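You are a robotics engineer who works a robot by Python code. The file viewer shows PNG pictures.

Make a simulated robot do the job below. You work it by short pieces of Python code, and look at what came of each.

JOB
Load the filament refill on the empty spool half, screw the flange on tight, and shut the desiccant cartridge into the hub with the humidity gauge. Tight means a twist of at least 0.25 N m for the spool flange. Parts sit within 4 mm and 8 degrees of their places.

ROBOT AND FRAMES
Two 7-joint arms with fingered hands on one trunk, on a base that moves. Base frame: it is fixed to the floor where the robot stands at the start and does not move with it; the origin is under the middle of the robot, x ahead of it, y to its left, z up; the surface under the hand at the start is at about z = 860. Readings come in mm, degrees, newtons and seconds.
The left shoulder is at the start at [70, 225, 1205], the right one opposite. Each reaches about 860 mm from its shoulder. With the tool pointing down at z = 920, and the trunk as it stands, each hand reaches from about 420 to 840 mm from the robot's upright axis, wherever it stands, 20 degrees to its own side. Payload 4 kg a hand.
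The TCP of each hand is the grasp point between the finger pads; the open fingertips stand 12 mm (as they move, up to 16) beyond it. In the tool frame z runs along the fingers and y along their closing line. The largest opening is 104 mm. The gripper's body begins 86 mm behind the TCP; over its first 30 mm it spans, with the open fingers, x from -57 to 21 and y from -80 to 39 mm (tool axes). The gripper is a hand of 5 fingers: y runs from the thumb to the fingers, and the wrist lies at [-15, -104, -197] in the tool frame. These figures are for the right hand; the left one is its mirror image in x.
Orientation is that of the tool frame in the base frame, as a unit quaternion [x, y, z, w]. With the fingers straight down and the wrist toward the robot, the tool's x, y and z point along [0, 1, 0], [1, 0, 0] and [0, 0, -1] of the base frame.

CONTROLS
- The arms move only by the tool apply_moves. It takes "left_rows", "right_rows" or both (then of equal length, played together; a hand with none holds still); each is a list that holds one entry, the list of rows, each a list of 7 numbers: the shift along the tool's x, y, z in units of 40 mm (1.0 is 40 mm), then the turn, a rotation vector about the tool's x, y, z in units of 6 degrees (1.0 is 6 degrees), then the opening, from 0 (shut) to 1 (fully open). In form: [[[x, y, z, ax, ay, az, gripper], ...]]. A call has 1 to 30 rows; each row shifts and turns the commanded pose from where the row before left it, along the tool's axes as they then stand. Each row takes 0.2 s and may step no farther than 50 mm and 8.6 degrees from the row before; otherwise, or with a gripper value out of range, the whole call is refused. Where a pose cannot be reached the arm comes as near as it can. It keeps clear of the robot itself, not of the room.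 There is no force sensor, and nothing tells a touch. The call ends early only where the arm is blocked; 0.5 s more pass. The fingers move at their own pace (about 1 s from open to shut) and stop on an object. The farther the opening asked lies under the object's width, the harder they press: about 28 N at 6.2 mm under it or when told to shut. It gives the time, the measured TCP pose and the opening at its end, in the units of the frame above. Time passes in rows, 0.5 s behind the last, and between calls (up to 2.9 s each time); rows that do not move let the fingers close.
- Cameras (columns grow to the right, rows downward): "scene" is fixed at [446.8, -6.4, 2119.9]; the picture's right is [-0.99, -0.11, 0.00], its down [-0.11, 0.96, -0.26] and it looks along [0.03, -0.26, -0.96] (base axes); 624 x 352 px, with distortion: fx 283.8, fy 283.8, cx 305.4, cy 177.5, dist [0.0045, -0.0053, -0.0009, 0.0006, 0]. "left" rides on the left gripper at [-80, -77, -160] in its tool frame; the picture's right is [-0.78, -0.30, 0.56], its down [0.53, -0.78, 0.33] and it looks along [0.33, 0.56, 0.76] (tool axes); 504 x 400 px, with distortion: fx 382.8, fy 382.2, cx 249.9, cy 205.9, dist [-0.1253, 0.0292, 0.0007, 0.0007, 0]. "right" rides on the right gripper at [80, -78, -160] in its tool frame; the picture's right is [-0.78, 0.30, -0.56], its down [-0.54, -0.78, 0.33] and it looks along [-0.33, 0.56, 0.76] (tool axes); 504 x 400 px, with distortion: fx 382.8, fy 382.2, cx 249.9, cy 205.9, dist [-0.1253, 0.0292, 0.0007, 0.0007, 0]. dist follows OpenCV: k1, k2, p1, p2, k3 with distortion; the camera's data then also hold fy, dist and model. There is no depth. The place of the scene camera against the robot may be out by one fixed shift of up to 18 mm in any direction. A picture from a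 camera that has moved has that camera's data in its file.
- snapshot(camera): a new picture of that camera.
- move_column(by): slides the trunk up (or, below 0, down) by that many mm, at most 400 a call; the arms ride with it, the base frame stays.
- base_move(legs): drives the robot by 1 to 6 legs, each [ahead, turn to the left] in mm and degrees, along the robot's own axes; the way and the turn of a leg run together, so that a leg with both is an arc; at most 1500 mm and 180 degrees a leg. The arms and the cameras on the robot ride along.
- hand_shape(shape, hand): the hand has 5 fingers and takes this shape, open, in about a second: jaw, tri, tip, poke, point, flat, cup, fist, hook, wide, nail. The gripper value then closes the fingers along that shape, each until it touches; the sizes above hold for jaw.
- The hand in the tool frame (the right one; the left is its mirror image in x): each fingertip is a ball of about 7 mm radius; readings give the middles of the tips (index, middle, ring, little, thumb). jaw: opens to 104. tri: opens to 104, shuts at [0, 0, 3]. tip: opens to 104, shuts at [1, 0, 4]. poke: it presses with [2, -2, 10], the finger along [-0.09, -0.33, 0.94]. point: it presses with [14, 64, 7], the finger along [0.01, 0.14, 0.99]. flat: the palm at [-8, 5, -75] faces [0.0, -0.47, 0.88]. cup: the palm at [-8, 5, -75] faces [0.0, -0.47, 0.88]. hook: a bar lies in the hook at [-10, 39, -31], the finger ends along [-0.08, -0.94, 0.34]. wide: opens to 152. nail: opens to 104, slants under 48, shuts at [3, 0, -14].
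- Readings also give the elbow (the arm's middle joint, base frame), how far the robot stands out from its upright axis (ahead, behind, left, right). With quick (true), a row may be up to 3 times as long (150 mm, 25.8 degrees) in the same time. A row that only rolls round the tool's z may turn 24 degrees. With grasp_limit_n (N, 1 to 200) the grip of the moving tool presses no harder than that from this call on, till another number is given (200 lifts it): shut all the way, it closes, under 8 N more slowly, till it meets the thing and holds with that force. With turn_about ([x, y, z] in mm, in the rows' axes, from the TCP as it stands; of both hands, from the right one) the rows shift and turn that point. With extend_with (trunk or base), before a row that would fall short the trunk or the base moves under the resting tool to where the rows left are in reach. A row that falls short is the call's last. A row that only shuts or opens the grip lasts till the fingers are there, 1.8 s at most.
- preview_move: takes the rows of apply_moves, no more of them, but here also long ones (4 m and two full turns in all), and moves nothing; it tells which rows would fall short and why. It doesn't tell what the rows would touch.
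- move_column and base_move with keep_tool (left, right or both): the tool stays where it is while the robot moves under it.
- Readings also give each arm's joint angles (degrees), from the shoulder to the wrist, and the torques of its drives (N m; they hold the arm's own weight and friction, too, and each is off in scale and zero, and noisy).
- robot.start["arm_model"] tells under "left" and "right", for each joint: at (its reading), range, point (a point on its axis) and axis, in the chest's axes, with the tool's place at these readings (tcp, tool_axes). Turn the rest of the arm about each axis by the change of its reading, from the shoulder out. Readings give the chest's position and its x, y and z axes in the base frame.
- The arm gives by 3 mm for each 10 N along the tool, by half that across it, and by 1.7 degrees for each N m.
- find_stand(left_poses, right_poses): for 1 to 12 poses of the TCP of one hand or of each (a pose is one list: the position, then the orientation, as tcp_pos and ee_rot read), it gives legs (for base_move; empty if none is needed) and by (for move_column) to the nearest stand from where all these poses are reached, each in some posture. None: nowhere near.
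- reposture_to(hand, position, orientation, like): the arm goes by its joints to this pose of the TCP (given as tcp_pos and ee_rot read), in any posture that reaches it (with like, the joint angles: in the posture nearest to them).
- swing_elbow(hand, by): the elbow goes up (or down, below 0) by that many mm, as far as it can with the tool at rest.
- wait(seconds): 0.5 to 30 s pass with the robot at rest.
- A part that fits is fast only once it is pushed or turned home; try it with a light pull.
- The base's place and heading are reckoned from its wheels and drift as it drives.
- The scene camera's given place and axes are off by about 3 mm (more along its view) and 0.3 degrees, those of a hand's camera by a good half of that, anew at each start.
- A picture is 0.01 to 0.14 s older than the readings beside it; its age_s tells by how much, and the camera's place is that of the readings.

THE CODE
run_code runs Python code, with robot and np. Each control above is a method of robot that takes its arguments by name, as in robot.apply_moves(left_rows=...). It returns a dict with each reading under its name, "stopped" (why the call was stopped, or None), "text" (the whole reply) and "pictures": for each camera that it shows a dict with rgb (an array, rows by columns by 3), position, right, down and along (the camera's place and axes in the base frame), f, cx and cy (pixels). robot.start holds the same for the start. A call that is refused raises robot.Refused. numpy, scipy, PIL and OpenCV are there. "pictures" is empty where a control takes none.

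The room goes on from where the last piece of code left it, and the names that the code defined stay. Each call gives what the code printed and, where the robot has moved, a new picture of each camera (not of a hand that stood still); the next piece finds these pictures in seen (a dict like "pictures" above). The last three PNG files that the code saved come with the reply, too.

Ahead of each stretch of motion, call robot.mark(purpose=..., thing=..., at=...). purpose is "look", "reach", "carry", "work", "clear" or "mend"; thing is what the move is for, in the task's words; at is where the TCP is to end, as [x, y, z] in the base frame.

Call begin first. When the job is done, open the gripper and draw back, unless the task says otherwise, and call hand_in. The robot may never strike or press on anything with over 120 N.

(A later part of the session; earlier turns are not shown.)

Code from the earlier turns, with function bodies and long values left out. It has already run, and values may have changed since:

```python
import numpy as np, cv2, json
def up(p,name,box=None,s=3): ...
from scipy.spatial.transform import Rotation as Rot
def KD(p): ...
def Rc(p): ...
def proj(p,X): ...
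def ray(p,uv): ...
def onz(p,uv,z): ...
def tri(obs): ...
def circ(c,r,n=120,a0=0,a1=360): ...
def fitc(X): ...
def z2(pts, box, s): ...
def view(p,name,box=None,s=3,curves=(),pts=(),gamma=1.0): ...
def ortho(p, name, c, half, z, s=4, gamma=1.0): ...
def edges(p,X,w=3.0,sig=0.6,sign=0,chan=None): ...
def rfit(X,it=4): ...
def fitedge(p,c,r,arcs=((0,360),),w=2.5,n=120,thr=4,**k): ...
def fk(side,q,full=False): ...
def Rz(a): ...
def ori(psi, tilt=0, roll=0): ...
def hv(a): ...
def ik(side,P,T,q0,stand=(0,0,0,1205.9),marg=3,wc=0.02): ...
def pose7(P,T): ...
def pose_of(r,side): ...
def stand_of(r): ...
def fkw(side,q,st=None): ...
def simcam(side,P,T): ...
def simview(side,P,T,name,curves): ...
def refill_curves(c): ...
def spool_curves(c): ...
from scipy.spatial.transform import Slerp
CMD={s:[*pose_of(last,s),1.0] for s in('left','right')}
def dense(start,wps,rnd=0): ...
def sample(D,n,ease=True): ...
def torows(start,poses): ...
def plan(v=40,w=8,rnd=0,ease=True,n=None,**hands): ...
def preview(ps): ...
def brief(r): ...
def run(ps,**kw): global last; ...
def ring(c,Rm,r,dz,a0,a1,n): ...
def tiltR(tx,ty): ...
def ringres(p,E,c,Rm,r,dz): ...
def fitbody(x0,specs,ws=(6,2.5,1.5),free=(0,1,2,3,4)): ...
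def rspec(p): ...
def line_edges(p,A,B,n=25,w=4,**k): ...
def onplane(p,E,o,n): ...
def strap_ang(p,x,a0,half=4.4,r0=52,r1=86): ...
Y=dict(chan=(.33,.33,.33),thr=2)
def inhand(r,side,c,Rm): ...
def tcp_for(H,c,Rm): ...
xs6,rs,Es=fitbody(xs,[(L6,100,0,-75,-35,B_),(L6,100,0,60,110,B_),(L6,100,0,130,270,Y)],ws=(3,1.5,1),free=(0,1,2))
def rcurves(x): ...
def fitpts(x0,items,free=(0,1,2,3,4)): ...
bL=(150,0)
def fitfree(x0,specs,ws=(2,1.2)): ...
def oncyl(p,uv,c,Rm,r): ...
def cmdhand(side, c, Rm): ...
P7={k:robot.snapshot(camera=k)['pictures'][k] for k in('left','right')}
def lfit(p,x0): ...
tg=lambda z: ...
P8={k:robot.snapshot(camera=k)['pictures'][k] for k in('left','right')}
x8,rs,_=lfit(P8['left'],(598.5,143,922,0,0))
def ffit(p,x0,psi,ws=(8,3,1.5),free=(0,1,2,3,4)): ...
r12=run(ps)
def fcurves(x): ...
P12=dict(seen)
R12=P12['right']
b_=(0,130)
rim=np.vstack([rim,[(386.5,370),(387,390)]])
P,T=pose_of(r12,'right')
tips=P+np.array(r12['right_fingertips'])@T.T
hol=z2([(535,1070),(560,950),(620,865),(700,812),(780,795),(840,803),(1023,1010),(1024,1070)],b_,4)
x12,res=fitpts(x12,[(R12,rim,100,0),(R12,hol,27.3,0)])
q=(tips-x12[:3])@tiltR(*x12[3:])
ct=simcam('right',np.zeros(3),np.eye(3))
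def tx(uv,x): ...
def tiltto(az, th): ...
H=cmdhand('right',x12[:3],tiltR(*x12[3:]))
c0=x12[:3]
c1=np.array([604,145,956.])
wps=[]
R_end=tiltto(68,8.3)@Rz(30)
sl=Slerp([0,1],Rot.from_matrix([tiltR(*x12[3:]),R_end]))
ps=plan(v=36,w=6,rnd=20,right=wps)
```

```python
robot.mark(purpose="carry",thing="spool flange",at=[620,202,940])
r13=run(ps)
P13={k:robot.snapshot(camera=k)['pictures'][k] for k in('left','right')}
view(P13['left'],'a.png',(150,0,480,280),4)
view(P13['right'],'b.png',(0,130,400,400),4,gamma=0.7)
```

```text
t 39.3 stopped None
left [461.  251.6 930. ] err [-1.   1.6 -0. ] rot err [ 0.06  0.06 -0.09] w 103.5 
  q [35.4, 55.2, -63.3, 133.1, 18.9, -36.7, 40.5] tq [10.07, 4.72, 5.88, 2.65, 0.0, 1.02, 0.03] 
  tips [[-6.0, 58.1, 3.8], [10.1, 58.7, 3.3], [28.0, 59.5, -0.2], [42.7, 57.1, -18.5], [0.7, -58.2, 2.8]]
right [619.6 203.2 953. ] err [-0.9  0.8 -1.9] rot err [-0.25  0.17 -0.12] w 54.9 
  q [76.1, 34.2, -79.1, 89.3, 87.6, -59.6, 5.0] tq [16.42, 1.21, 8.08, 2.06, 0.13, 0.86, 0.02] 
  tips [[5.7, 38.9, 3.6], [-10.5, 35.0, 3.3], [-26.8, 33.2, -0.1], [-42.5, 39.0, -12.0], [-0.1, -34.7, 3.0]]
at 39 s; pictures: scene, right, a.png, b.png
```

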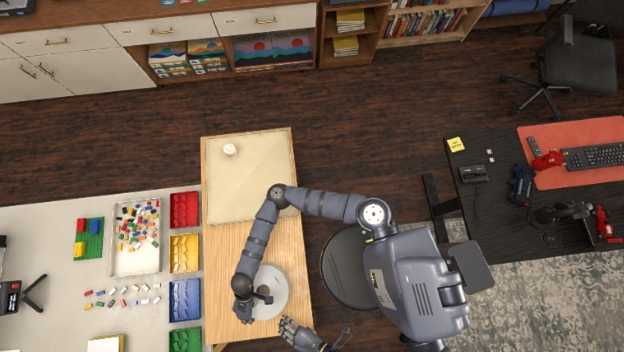

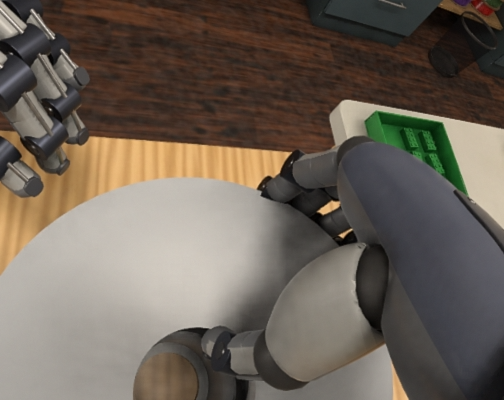

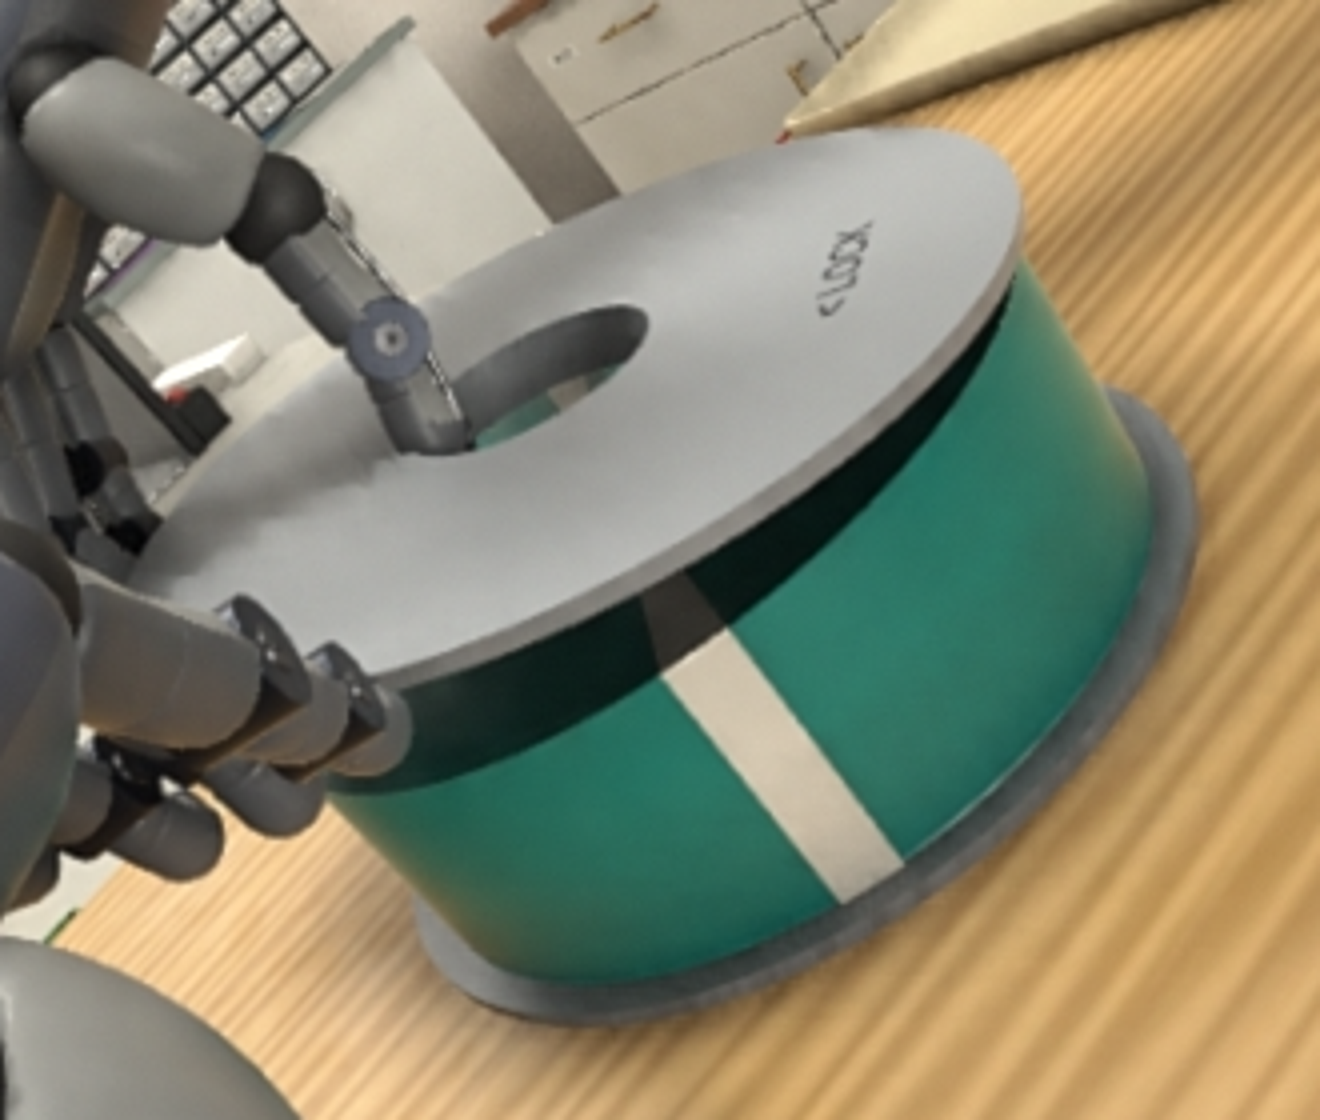

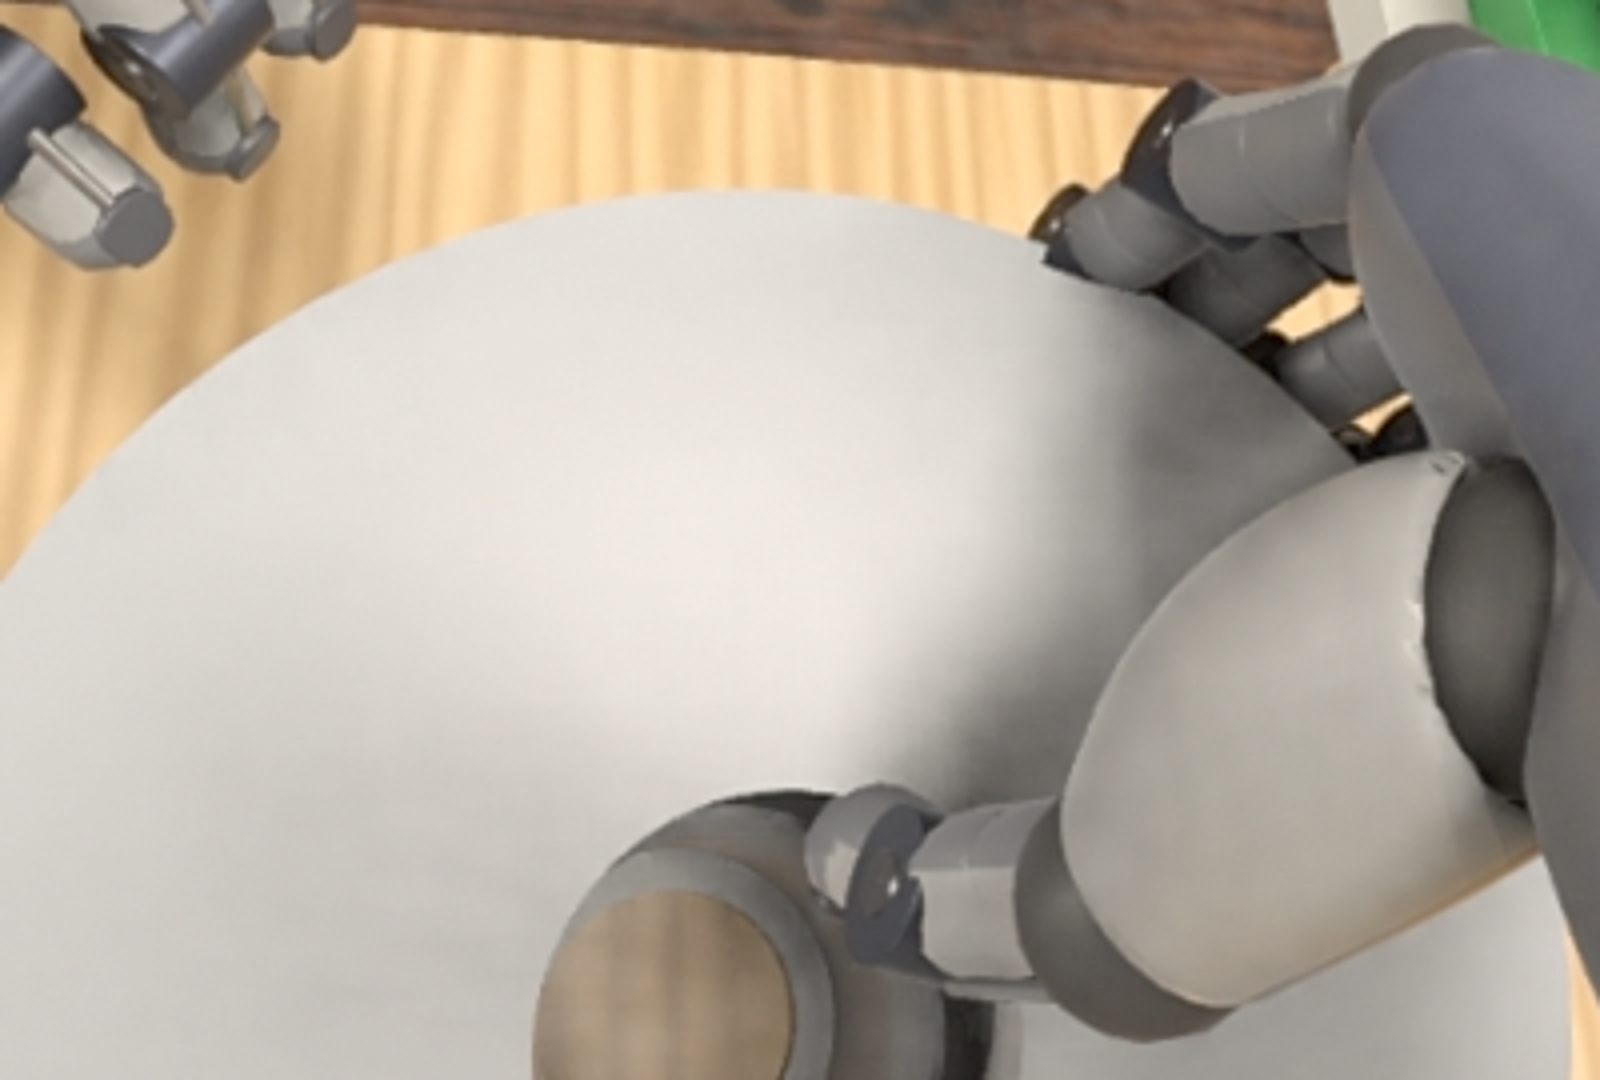

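```python
L13,R13=P13['left'],P13['right']
rimL=z2([(135,565),(220,440),(300,372),(440,288),(540,235),(700,165),(800,137),(920,128),(1000,160),(1022,215),(985,290),(900,385),(800,470),(690,548),(600,592),(480,647),(390,677)],bL,4)
holL=z2([(450,380),(520,335),(600,307),(640,310),(648,330),(610,378),(540,425),(470,452),(410,455)],bL,4)
xfl,res=fitpts((603,145,955,8,-3),[(L13,rimL,100,0),(L13,holL,27.3,0)]); print('L',np.round(xfl,2),res)
rimR=z2([(0,582),(200,378),(400,258),(560,208),(740,188),(880,200),(1020,236),(1180,312),(1260,372),(1340,445),(1550,860),(1570,1000)],b_,4)
holR=z2([(532,1060),(552,955),(615,865),(700,808),(780,790),(830,793),(1020,1010),(1021,1070)],b_,4)
xfr,res=fitpts((603,145,955,8,-3),[(R13,rimR,100,0),(R13,holR,27.3,0)]); print('R',np.round(xfr,2),res)
xs13,rs,Es=fitbody(xs6,[(L13,100,0,140,262,Y)],ws=(2,1.5,1),free=(0,1)); print('L spool',xs13,rs)
# hub inner features from the earlier views
R8=P8['right']; R7=P7['right']
view(R8,'a.png',(60,270,290,400),6,gamma=0.7)
view(R13,'b.png',(110,310,280,400),8,gamma=0.6)
view(L13,'c.png',(150,0,480,280),4,curves=fcurves(xfl)+[ring(xfl[:3],tiltR(*xfl[3:]),100,-3,0,360,120)])
```

```text
L [600.19 146.45 952.17   8.37  -6.82] [ 1.2 -1.6 -1.4  1.   1.3  0.3 -0.1 -0.   0.4 -0.8  0.7  1.1  0.4 -1.1
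 -0.  -0.4 -0.2 -0.1 -0.2 -0.3 -0.5 -0.5  0.1  0.1  0.4 -0.6]
R [602.98 147.61 950.65   8.43  -6.18] [-0.1  0.5 -0.2  0.  -0.   0.1  0.  -0.4  0.1 -0.2  0.5 -0.1 -0.3 -0.3
  0.3  0.1 -0.1 -0.2  0.2 -0.5]
L spool [604.42252452 142.91082335 864.99854376   0.           0.        ] [(42, 0.0, 0.49)]
at 39 s; pictures: a.png, b.png, c.png
```

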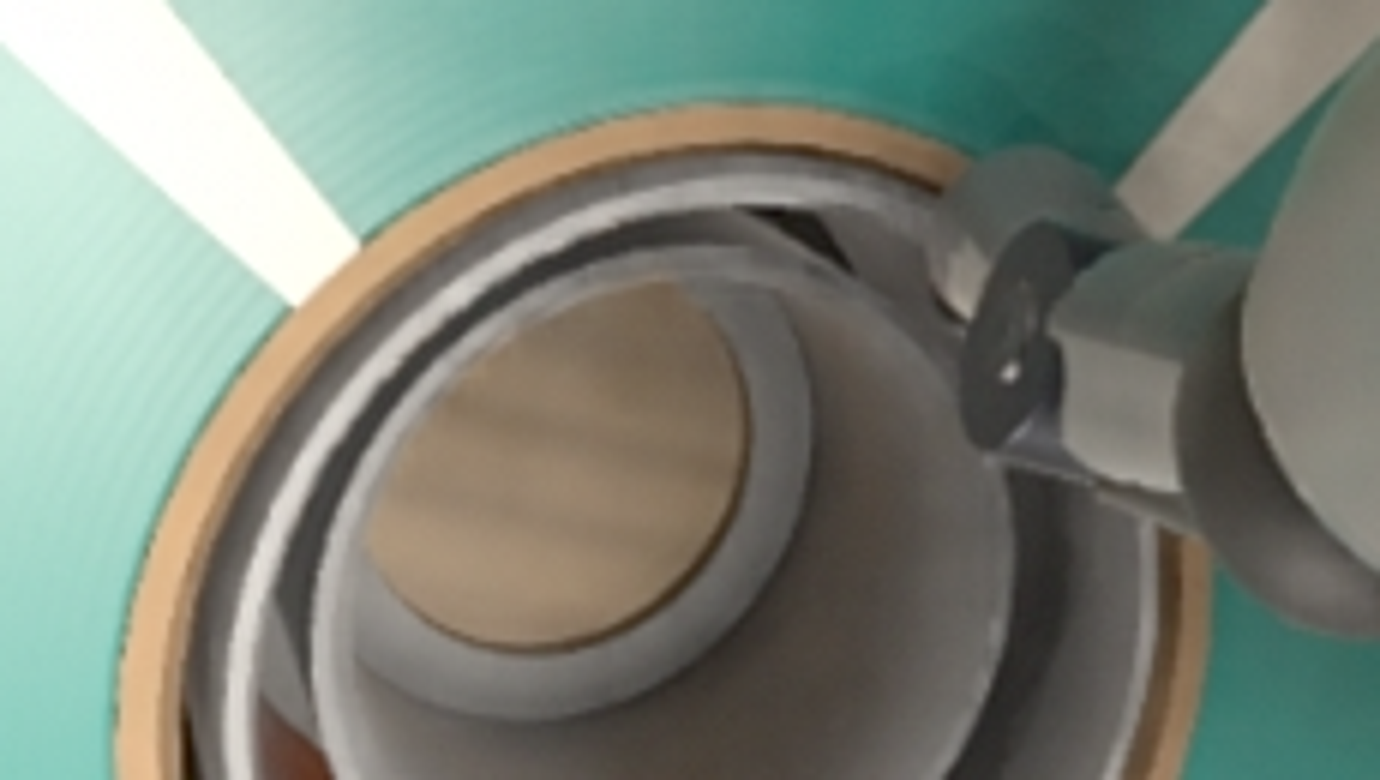

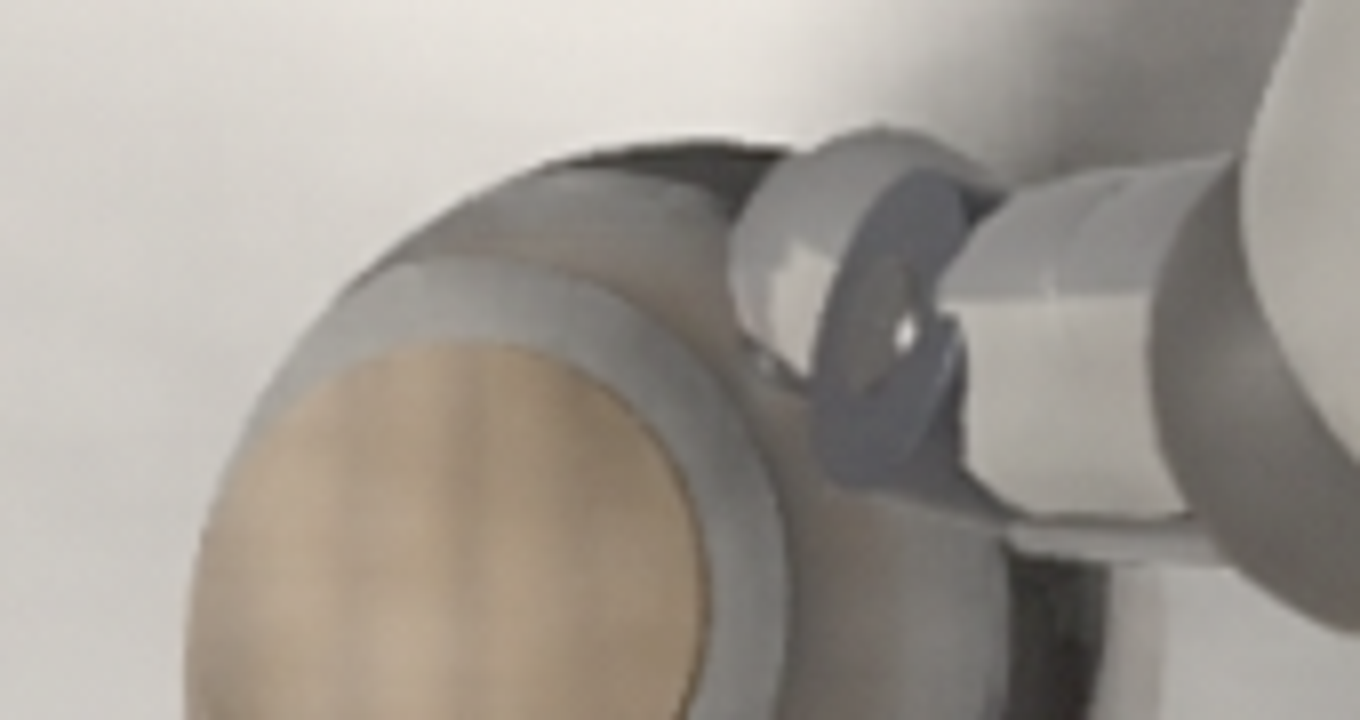

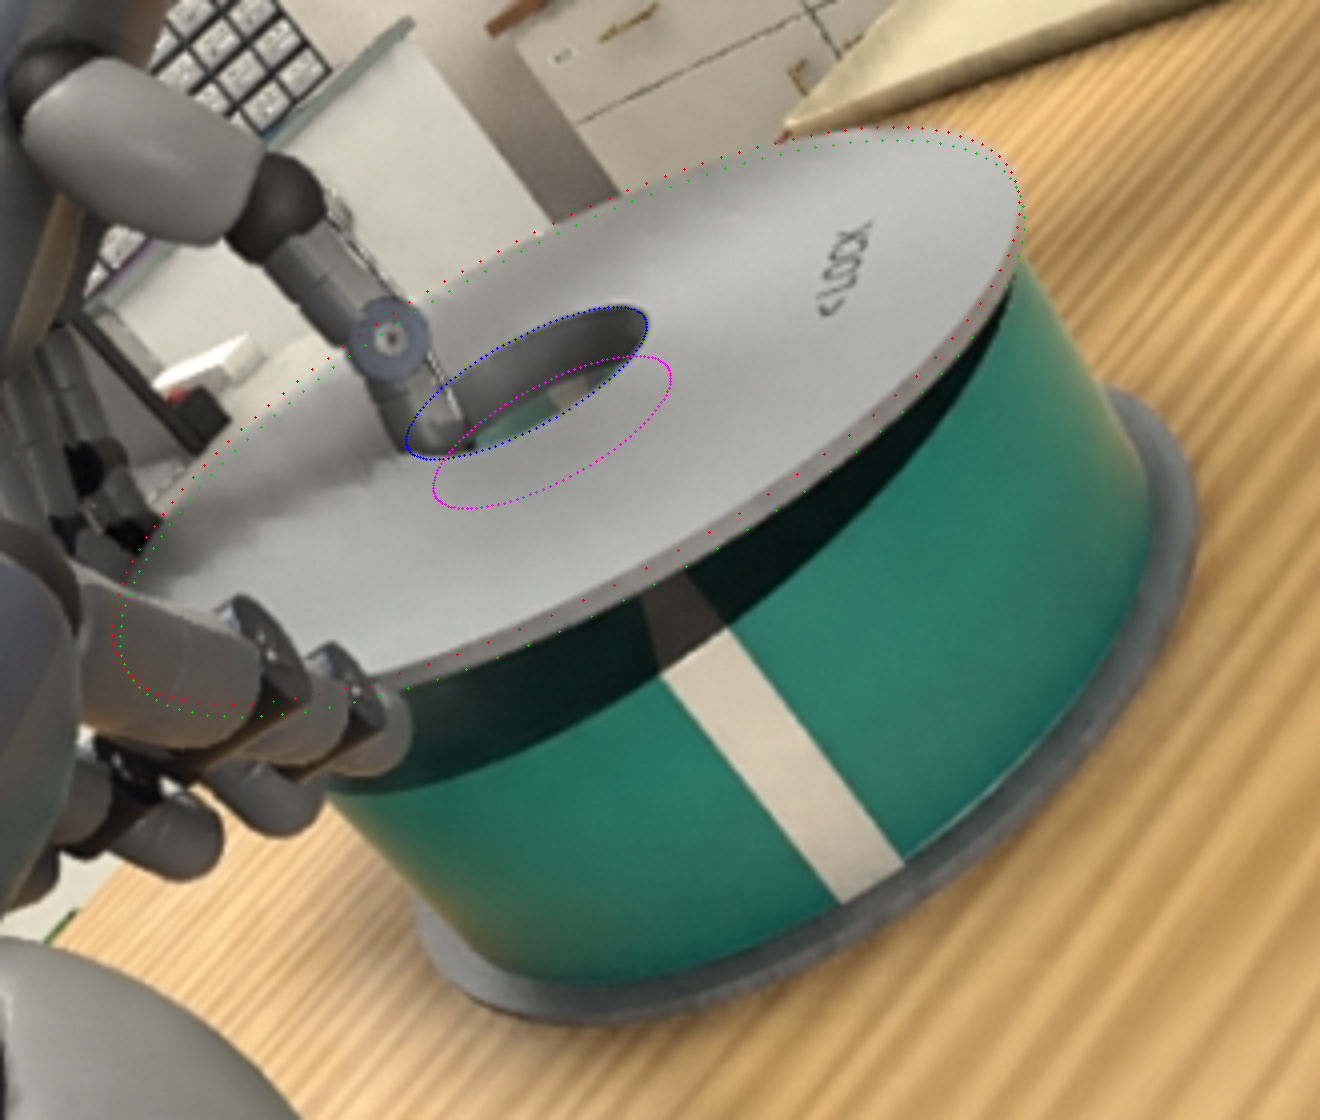

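```python
b8=(60,270)
hti=z2([(255,700),(270,585),(340,440),(450,320),(600,228),(750,205),(850,207),(1140,540),(1136,660),(1112,770)],b8,6)
ito=z2([(312,650),(335,520),(420,385),(540,285),(700,243),(1015,560),(1000,670),(955,770),(880,300)],b8,6)
led=z2([(358,662),(440,707),(530,722),(640,695),(740,615),(800,500),(811,400),(790,310)],b8,6)
hole=z2([(370,540),(430,620),(530,654),(630,628),(715,545),(750,440),(735,350)],b8,6)
cor=z2([(112,740),(140,570),(230,375),(400,220),(560,135),(740,100),(880,120),(1210,560),(1195,720)],b8,6)
print('core',[ (z,fitc(onz(R8,cor,z))) for z in (922,924,926)])
print('hub in',[ (z,fitc(onz(R8,hti,z))) for z in (924,926,928)])
print('tube out',[ (z,fitc(onz(R8,ito,z))) for z in (910,913,916)])
print('ledge',[ (z,fitc(onz(R8,led,z))) for z in (863,866,869)])
print('hole',[ (z,fitc(onz(R8,hole,z))) for z in (863,866,869)])
b13=(110,310)
led13=z2([(385,265),(480,252),(600,285),(700,365),(770,470),(795,590),(782,700)],b13,8)
hole13=z2([(270,420),(360,360),(460,340),(570,368),(660,450),(708,560),(700,690)],b13,8)
ito13=z2([(545,172),(620,168),(700,185),(1005,560),(1010,630),(1003,710)],b13,8)
print('R13 ledge',[ (z,fitc(onz(R13,led13,z))) for z in (863,866,869)])
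print('R13 hole',[ (z,fitc(onz(R13,hole13,z))) for z in (863,866,869)])
print('R13 tube',[ (z,fitc(onz(R13,ito13,z))) for z in (910,913,916)])
P,T=pose_of(r13,'right'); tips=P+np.array(r13['right_fingertips'])@T.T; print(np.round(tips,1))
```

```text
core [(922, (array([602.62486849, 146.20307904]), np.float64(46.12399887521693), np.float64(0.1985677281491019))), (924, (array([603.04139841, 147.1239958 ]), np.float64(45.61405969472841), np.float64(0.19637239671572038))), (926, (array([603.45792834, 148.04491256]), np.float64(45.10412051424069), np.float64(0.19417706528235484)))]
hub in [(924, (array([604.09151549, 145.92686285]), np.float64(37.27676963005835), np.float64(0.20725987460735326))), (926, (array([604.4963057 , 146.86116288]), np.float64(36.860036598975434), np.float64(0.2049428273786541))), (928, (array([604.90109591, 147.7954629 ]), np.float64(36.443303567897864), np.float64(0.20262578014996424)))]
tube out [(910, (array([603.8387619 , 145.64527676]), np.float64(31.286400024369925), np.float64(0.23206863635655112))), (913, (array([604.4058107 , 146.94939376]), np.float64(30.799830817139743), np.float64(0.22845948182541714))), (916, (array([604.97285951, 148.25351076]), np.float64(30.313261609915088), np.float64(0.22485032729418064)))]
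ledge [(863, (array([604.47176411, 146.06410772]), np.float64(28.213509189620893), np.float64(0.19871437421234373))), (866, (array([604.91980374, 147.10749112]), np.float64(27.860693318130092), np.float64(0.19622940913262585))), (869, (array([605.36784337, 148.15087452]), np.float64(27.5078774466539), np.float64(0.1937444440528691)))]
hole [(863, (array([604.50257633, 145.73062207]), np.float64(20.81858549548542), np.float64(0.18698835736833772))), (866, (array([604.95023064, 146.77817578]), np.float64(20.558244701450246), np.float64(0.1846500285976286))), (869, (array([605.39788496, 147.82572948]), np.float64(20.297903907422427), np.float64(0.18231169982687573)))]
R13 ledge [(863, (array([604.72985911, 145.22175517]), np.float64(28.66315282383835), np.float64(0.17856647576447748))), (866, (array([604.21162802, 145.29757446]), np.float64(28.342535901879295), np.float64(0.17656908789234532))), (869, (array([603.69339693, 145.37339375]), np.float64(28.02191897992701), np.float64(0.17457170002021924)))]
R13 hole [(863, (array([604.53269166, 145.09016927]), np.float64(21.740227182775428), np.float64(0.09963320022934459))), (866, (array([604.01666602, 145.16746044]), np.float64(21.497047907804358), np.float64(0.09851873490242527))), (869, (array([603.50064039, 145.24475161]), np.float64(21.253868632797637), np.float64(0.09740426957552974)))]
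R13 tube [(910, (array([605.47301646, 146.55152982]), np.float64(30.624389879337816), np.float64(0.08197452975879374))), (913, (array([604.834594  , 146.62542408]), np.float64(30.209050052740775), np.float64(0.08086275946371055))), (916, (array([604.19617153, 146.69931834]), np.float64(29.79371022618475), np.float64(0.0797509891685992)))]
[[623.3 242.1 947.6]
 [637.6 234.1 944.8]
 [653.3 228.1 944.9]
 [672.1 229.9 952.8]
 [610.3 169.6 952.8]]
at 39 s; pictures: none, as the robot has not moved
```

```python
HUB=np.array([604.6,145.6])
H=cmdhand('right',xfr[:3],tiltR(*xfr[3:]))
Rt=tiltto(66,8.3); n=Rt[:,2]
ctr=HUB-0.4*hv(66)[:2]+12*n[:2]
ps=plan(v=5,w=2,right=[(*tcp_for(H,(*ctr,947),Rt),0),(*tcp_for(H,(*ctr,939),Rt),0)])
r14=run(ps)
P14={k:robot.snapshot(camera=k)['pictures'][k] for k in('left','right')}
def lffit(p,x0,ws=(4,2,1.2),free=(0,1,2,3,4)):
    return fitbody(x0,[(p,100,0,-95,-45,dict(thr=2)),(p,100,-3.2,150,225,dict(thr=3)),(p,27.3,0,-130,10,dict(thr=3)),(p,27.3,0,130,220,dict(thr=3))],ws=ws,free=free)
x,rs,_=lffit(L13,xfl); print('before L',np.round(x,2),rs)
x14,rs,_=lffit(P14['left'],(600.5,142.5,940.5,7.6,-3.4)); print('L',np.round(x14,2),rs)
view(P14['left'],'a.png',(150,0,480,280),4,curves=fcurves(x14))
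view(P14['right'],'b.png',(0,130,400,400),4,gamma=0.7)
```

```text
t 40.8 stopped None
left [460.8 251.5 930.1] err [-1.2  1.5  0.1] rot err [ 0.06  0.06 -0.09] w 103.5 
  q [35.4, 55.2, -63.3, 133.1, 18.9, -36.7, 40.5] tq [9.62, 4.36, 6.05, 1.51, 0.01, 0.94, 0.07] 
  tips [[-6.0, 58.1, 3.8], [10.1, 58.7, 3.3], [28.0, 59.5, -0.2], [42.7, 57.1, -18.5], [0.7, -58.2, 2.8]]
right [619.9 199.8 939.2] err [-1.4  1.3 -2.4] rot err [-0.12 -0.22 -0.14] w 54.6 
  q [74.7, 33.6, -78.8, 86.6, 89.9, -60.4, 2.5] tq [15.82, 0.48, 7.5, 1.66, 0.22, 0.69, -0.02] 
  tips [[5.7, 38.9, 3.6], [-11.1, 33.8, 2.8], [-26.8, 33.2, -0.1], [-42.5, 39.0, -12.0], [-0.1, -34.7, 3.0]]
before L [599.11 146.46 952.46   8.53  -6.52] [(20, 0.09, 0.18), (30, -0.06, 0.41), (56, 0.05, 0.19), (36, 0.24, 0.09)]
L [599.16 143.16 941.77   7.94  -2.29] [(20, 0.09, 0.38), (30, -0.09, 0.32), (56, 0.04, 0.14), (36, 0.28, 0.11)]
at 41 s; pictures: scene, right, a.png, b.png
```

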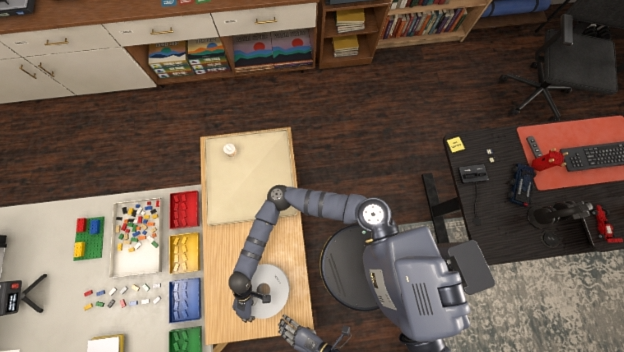

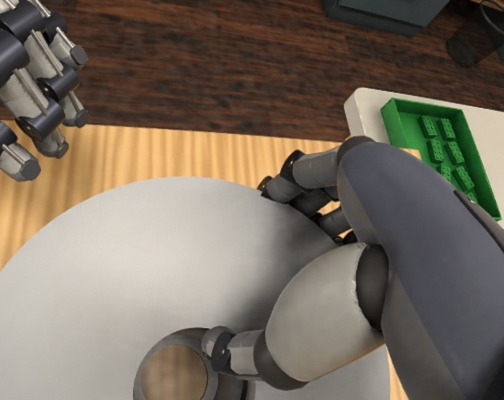

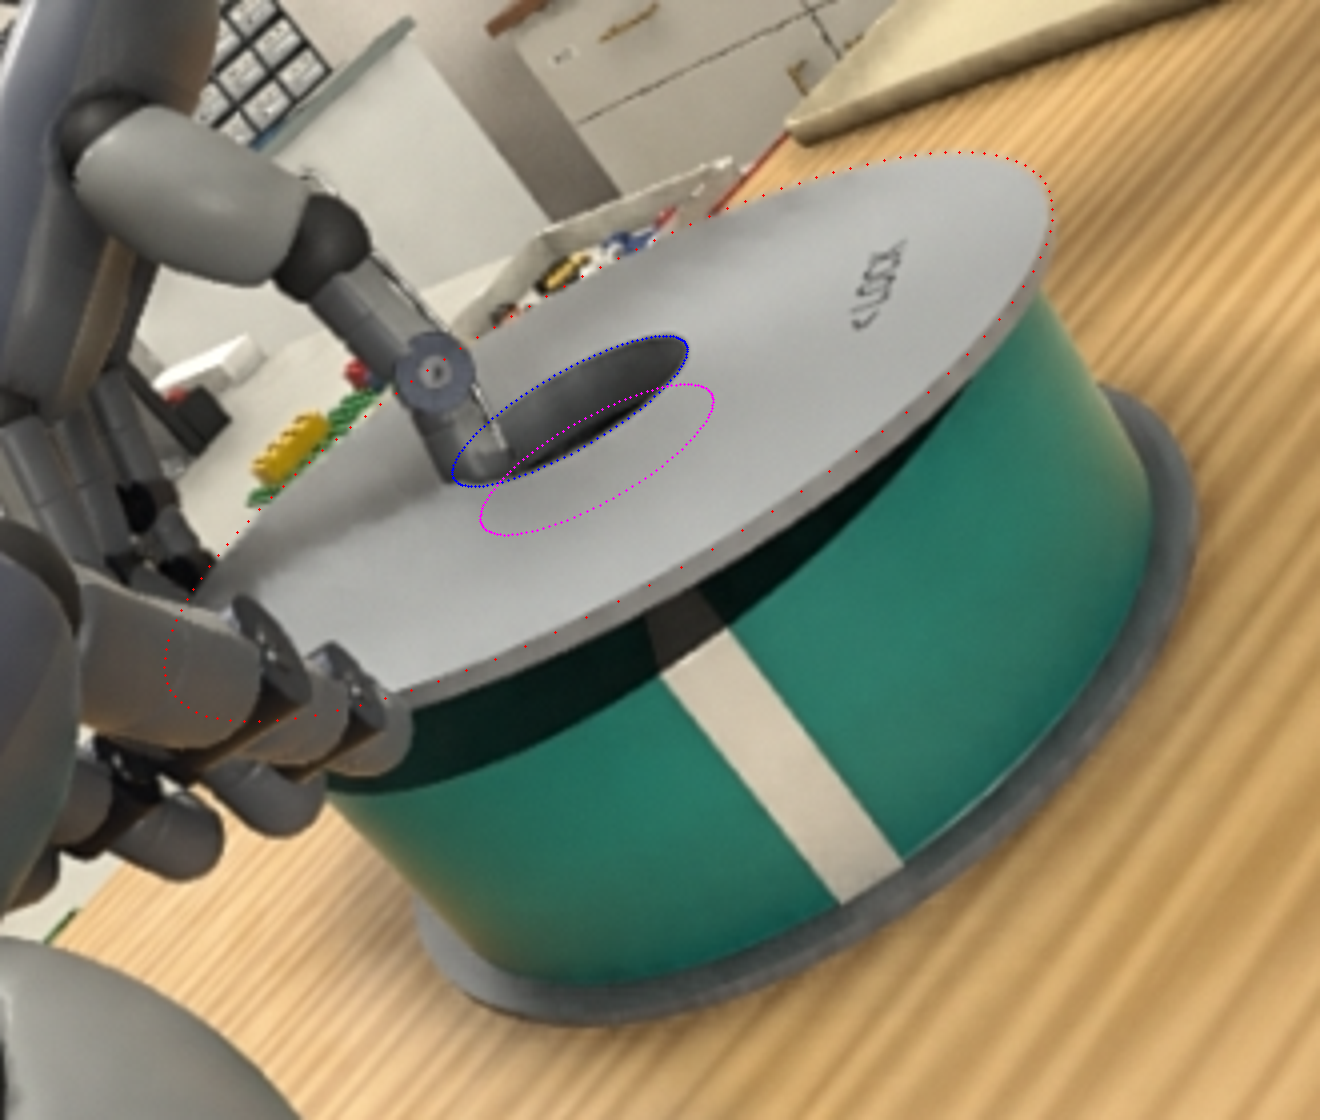

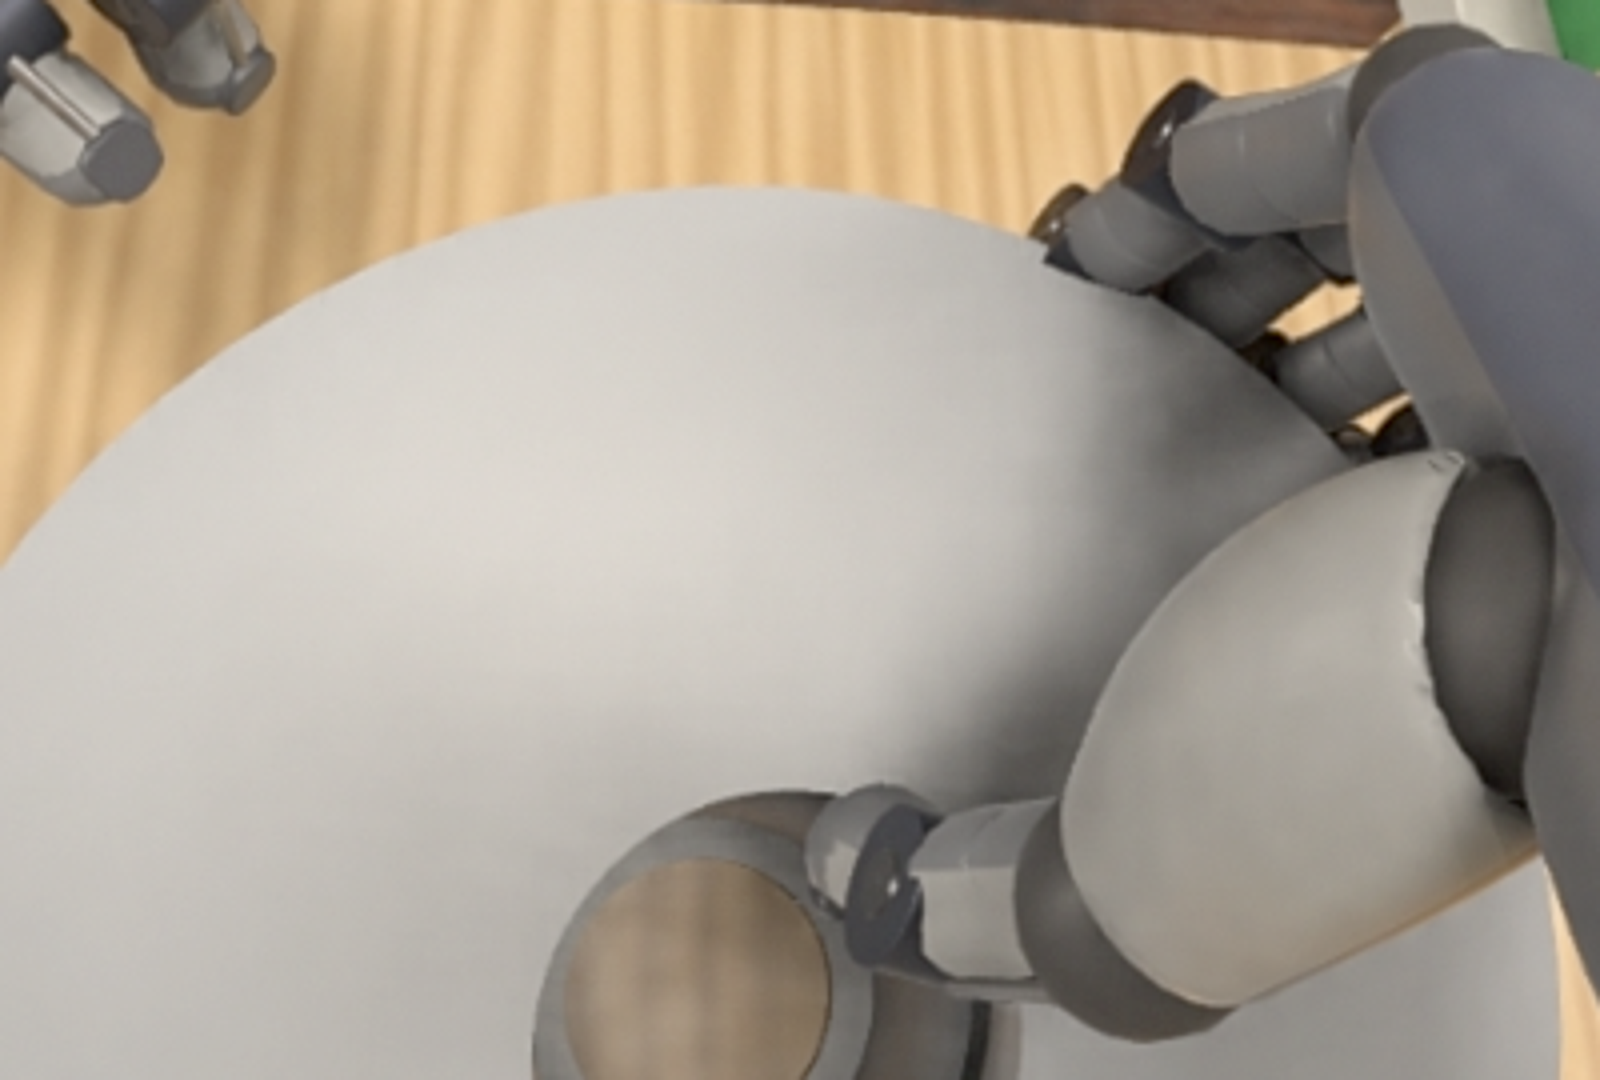

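```python
P,T,_=CMD['right']
r15=run({'right':[(P,T,g) for g in (0.45,0.55,0.63,0.71,0.8,0.9,1.0)]})
P15={k:robot.snapshot(camera=k)['pictures'][k] for k in('left','right')}
view(P15['left'],'a.png',(150,0,480,280),4)
view(P15['right'],'b.png',(0,130,400,400),4,gamma=0.7)
```

```text
t 43.8 stopped None
left [460.8 251.6 930. ] err [-1.2  1.6 -0. ] rot err [ 0.08 -0.03  0.09] w 103.5 
  q [35.4, 55.2, -63.3, 133.1, 18.9, -36.7, 40.5] tq [9.83, 4.35, 6.07, 2.83, -0.08, 0.97, -0.02] 
  tips [[-6.0, 58.1, 3.8], [10.1, 58.7, 3.3], [28.0, 59.5, -0.2], [42.7, 57.1, -18.5], [0.7, -58.2, 2.8]]
right [619.4 197.7 939.8] err [-1.9 -0.8 -1.8] rot err [-0.23 -0.2  -0.12] w 101.1 
  q [74.7, 33.7, -78.9, 86.8, 89.9, -60.5, 2.6] tq [16.46, 0.89, 7.54, 1.79, 0.24, 0.71, -0.04] 
  tips [[6.4, 58.3, 3.2], [-11.8, 59.4, 3.9], [-27.4, 58.4, 0.2], [-42.7, 57.4, -19.0], [-0.5, -59.1, 2.1]]
at 44 s; pictures: scene, right, a.png, b.png
```

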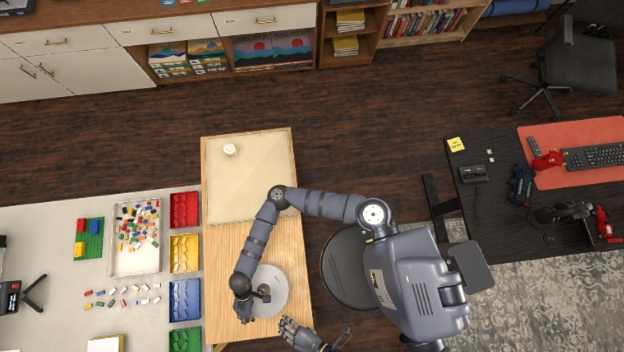

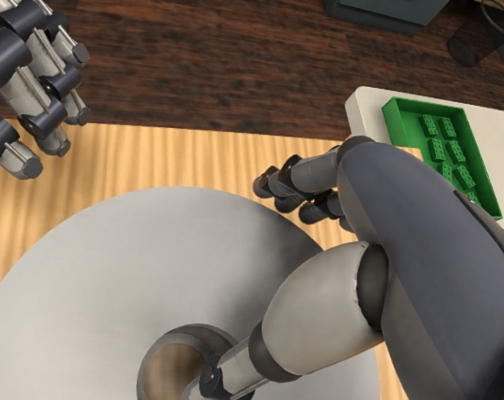

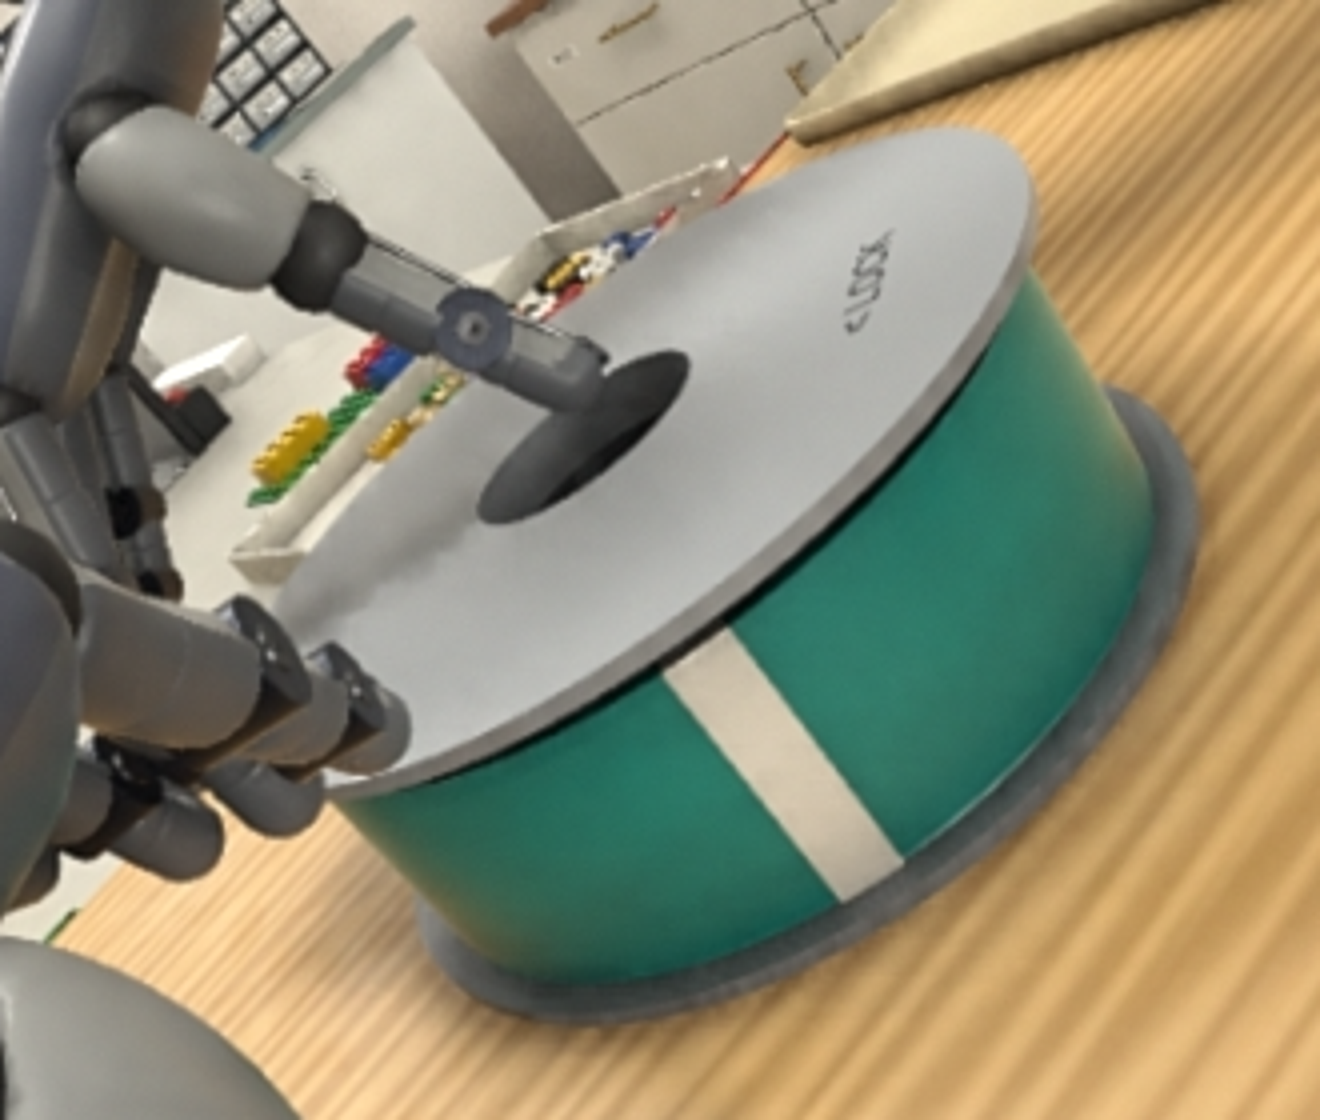

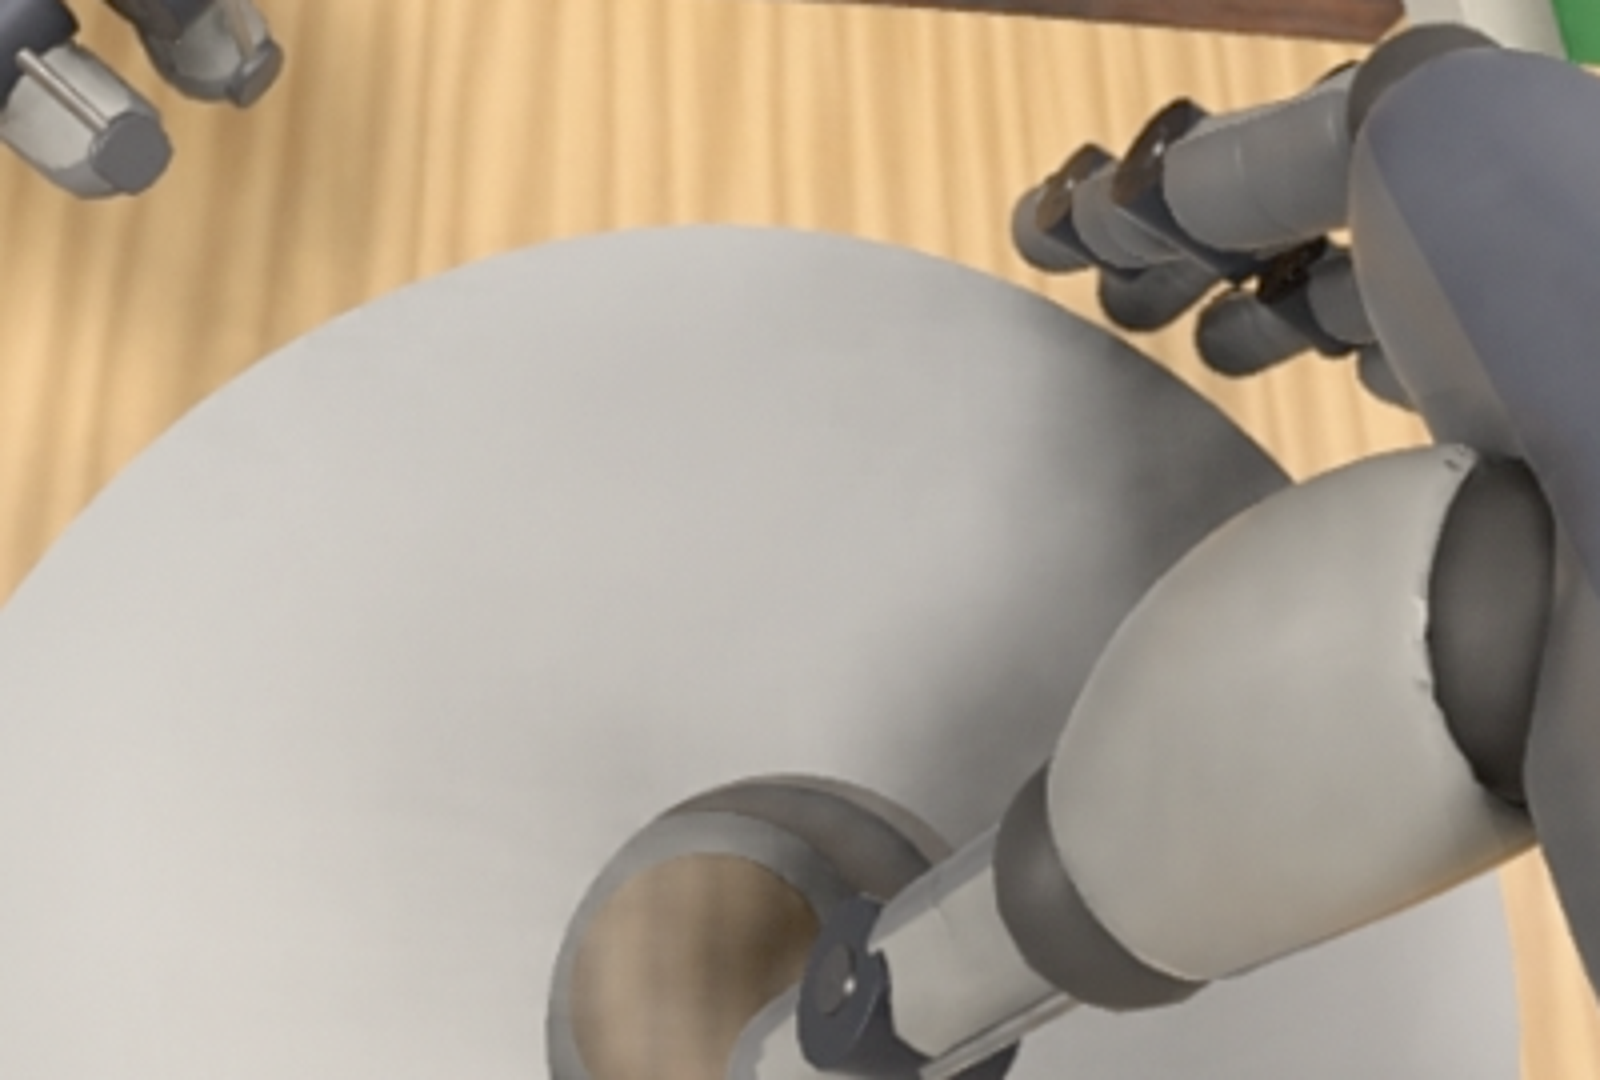

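```python
L15,R15=P15['left'],P15['right']
rimL=z2([(275,615),(340,530),(430,435),(560,312),(720,200),(830,152),(940,128),(1010,150),(1032,210),(1000,300),(900,425),(780,545),(650,648),(520,725),(420,768)],bL,4)
holL=z2([(478,510),(500,462),(620,366),(670,351),(690,368),(665,415),(600,470),(530,515),(495,524)],bL,4)
x15,res=fitpts((599,143,936,0,0),[(L15,rimL,100,0),(L15,holL,27.3,0)]); print('L',np.round(x15,2),res)
x15,rs,_=lffit(L15,x15,ws=(2,1.2)); print('L',np.round(x15,2),rs)
xr15,rs,_=ffit(R15,(604,145.5,935,0,0),75); print('R',np.round(xr15,2),rs)
xr15,rs,_=fitbody(xr15,[(R15,100,0,60,160,dict(thr=1.5)),(R15,100,0,-3,15,dict(thr=1.5)),(R15,27.3,0,100,200,dict(thr=1.5))],ws=(3,1.5)); print('R',np.round(xr15,2),rs)
b=(0,130)
led15=z2([(680,812),(740,812),(800,835),(850,880)],b,4); hole15=z2([(572,970),(600,900),(660,860),(720,852),(780,875),(815,915),(575,1040)],b,4)
print(fitc(onz(R15,hole15,864.5)))
view(L15,'a.png',(150,0,480,280),4,curves=fcurves(x15)+[circ(x8[:3],90),circ(xs6[:3],100)])
view(R15,'b.png',(0,130,400,400),4,gamma=0.7,curves=fcurves(xr15))
```

```text
L [ 6.0389e+02  1.4262e+02  9.3281e+02 -3.7000e-01 -1.3000e-01] [ 0.7  1.8  2.4  0.5 -0.9 -0.1  0.4  1.1 -0.8 -1.4  0.  -0.5 -0.9 -0.4
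  0.1 -1.1 -1.5 -0.6 -0.1  0.7  0.9  2.2  1.5  0.8]
L [ 6.0071e+02  1.4453e+02  9.3499e+02  3.1000e-01 -3.1000e-01] [(20, -0.17, 0.69), (30, -0.06, 0.26), (56, 0.02, 0.58), (36, 0.2, 0.11)]
R [ 6.0463e+02  1.4643e+02  9.3259e+02  2.3000e-01 -3.6000e-01] [(28, 0.01, 0.11), (8, -0.27, 0.69), (39, -0.0, 0.12)]
R [ 6.0463e+02  1.4644e+02  9.3253e+02  2.0000e-01 -2.9000e-01] [(40, 0.01, 0.13), (6, -0.02, 0.13), (39, -0.0, 0.12)]
(array([604.38534977, 147.3365849 ]), np.float64(20.620501332330004), np.float64(0.1739081846790851))
at 44 s; pictures: a.png, b.png
```

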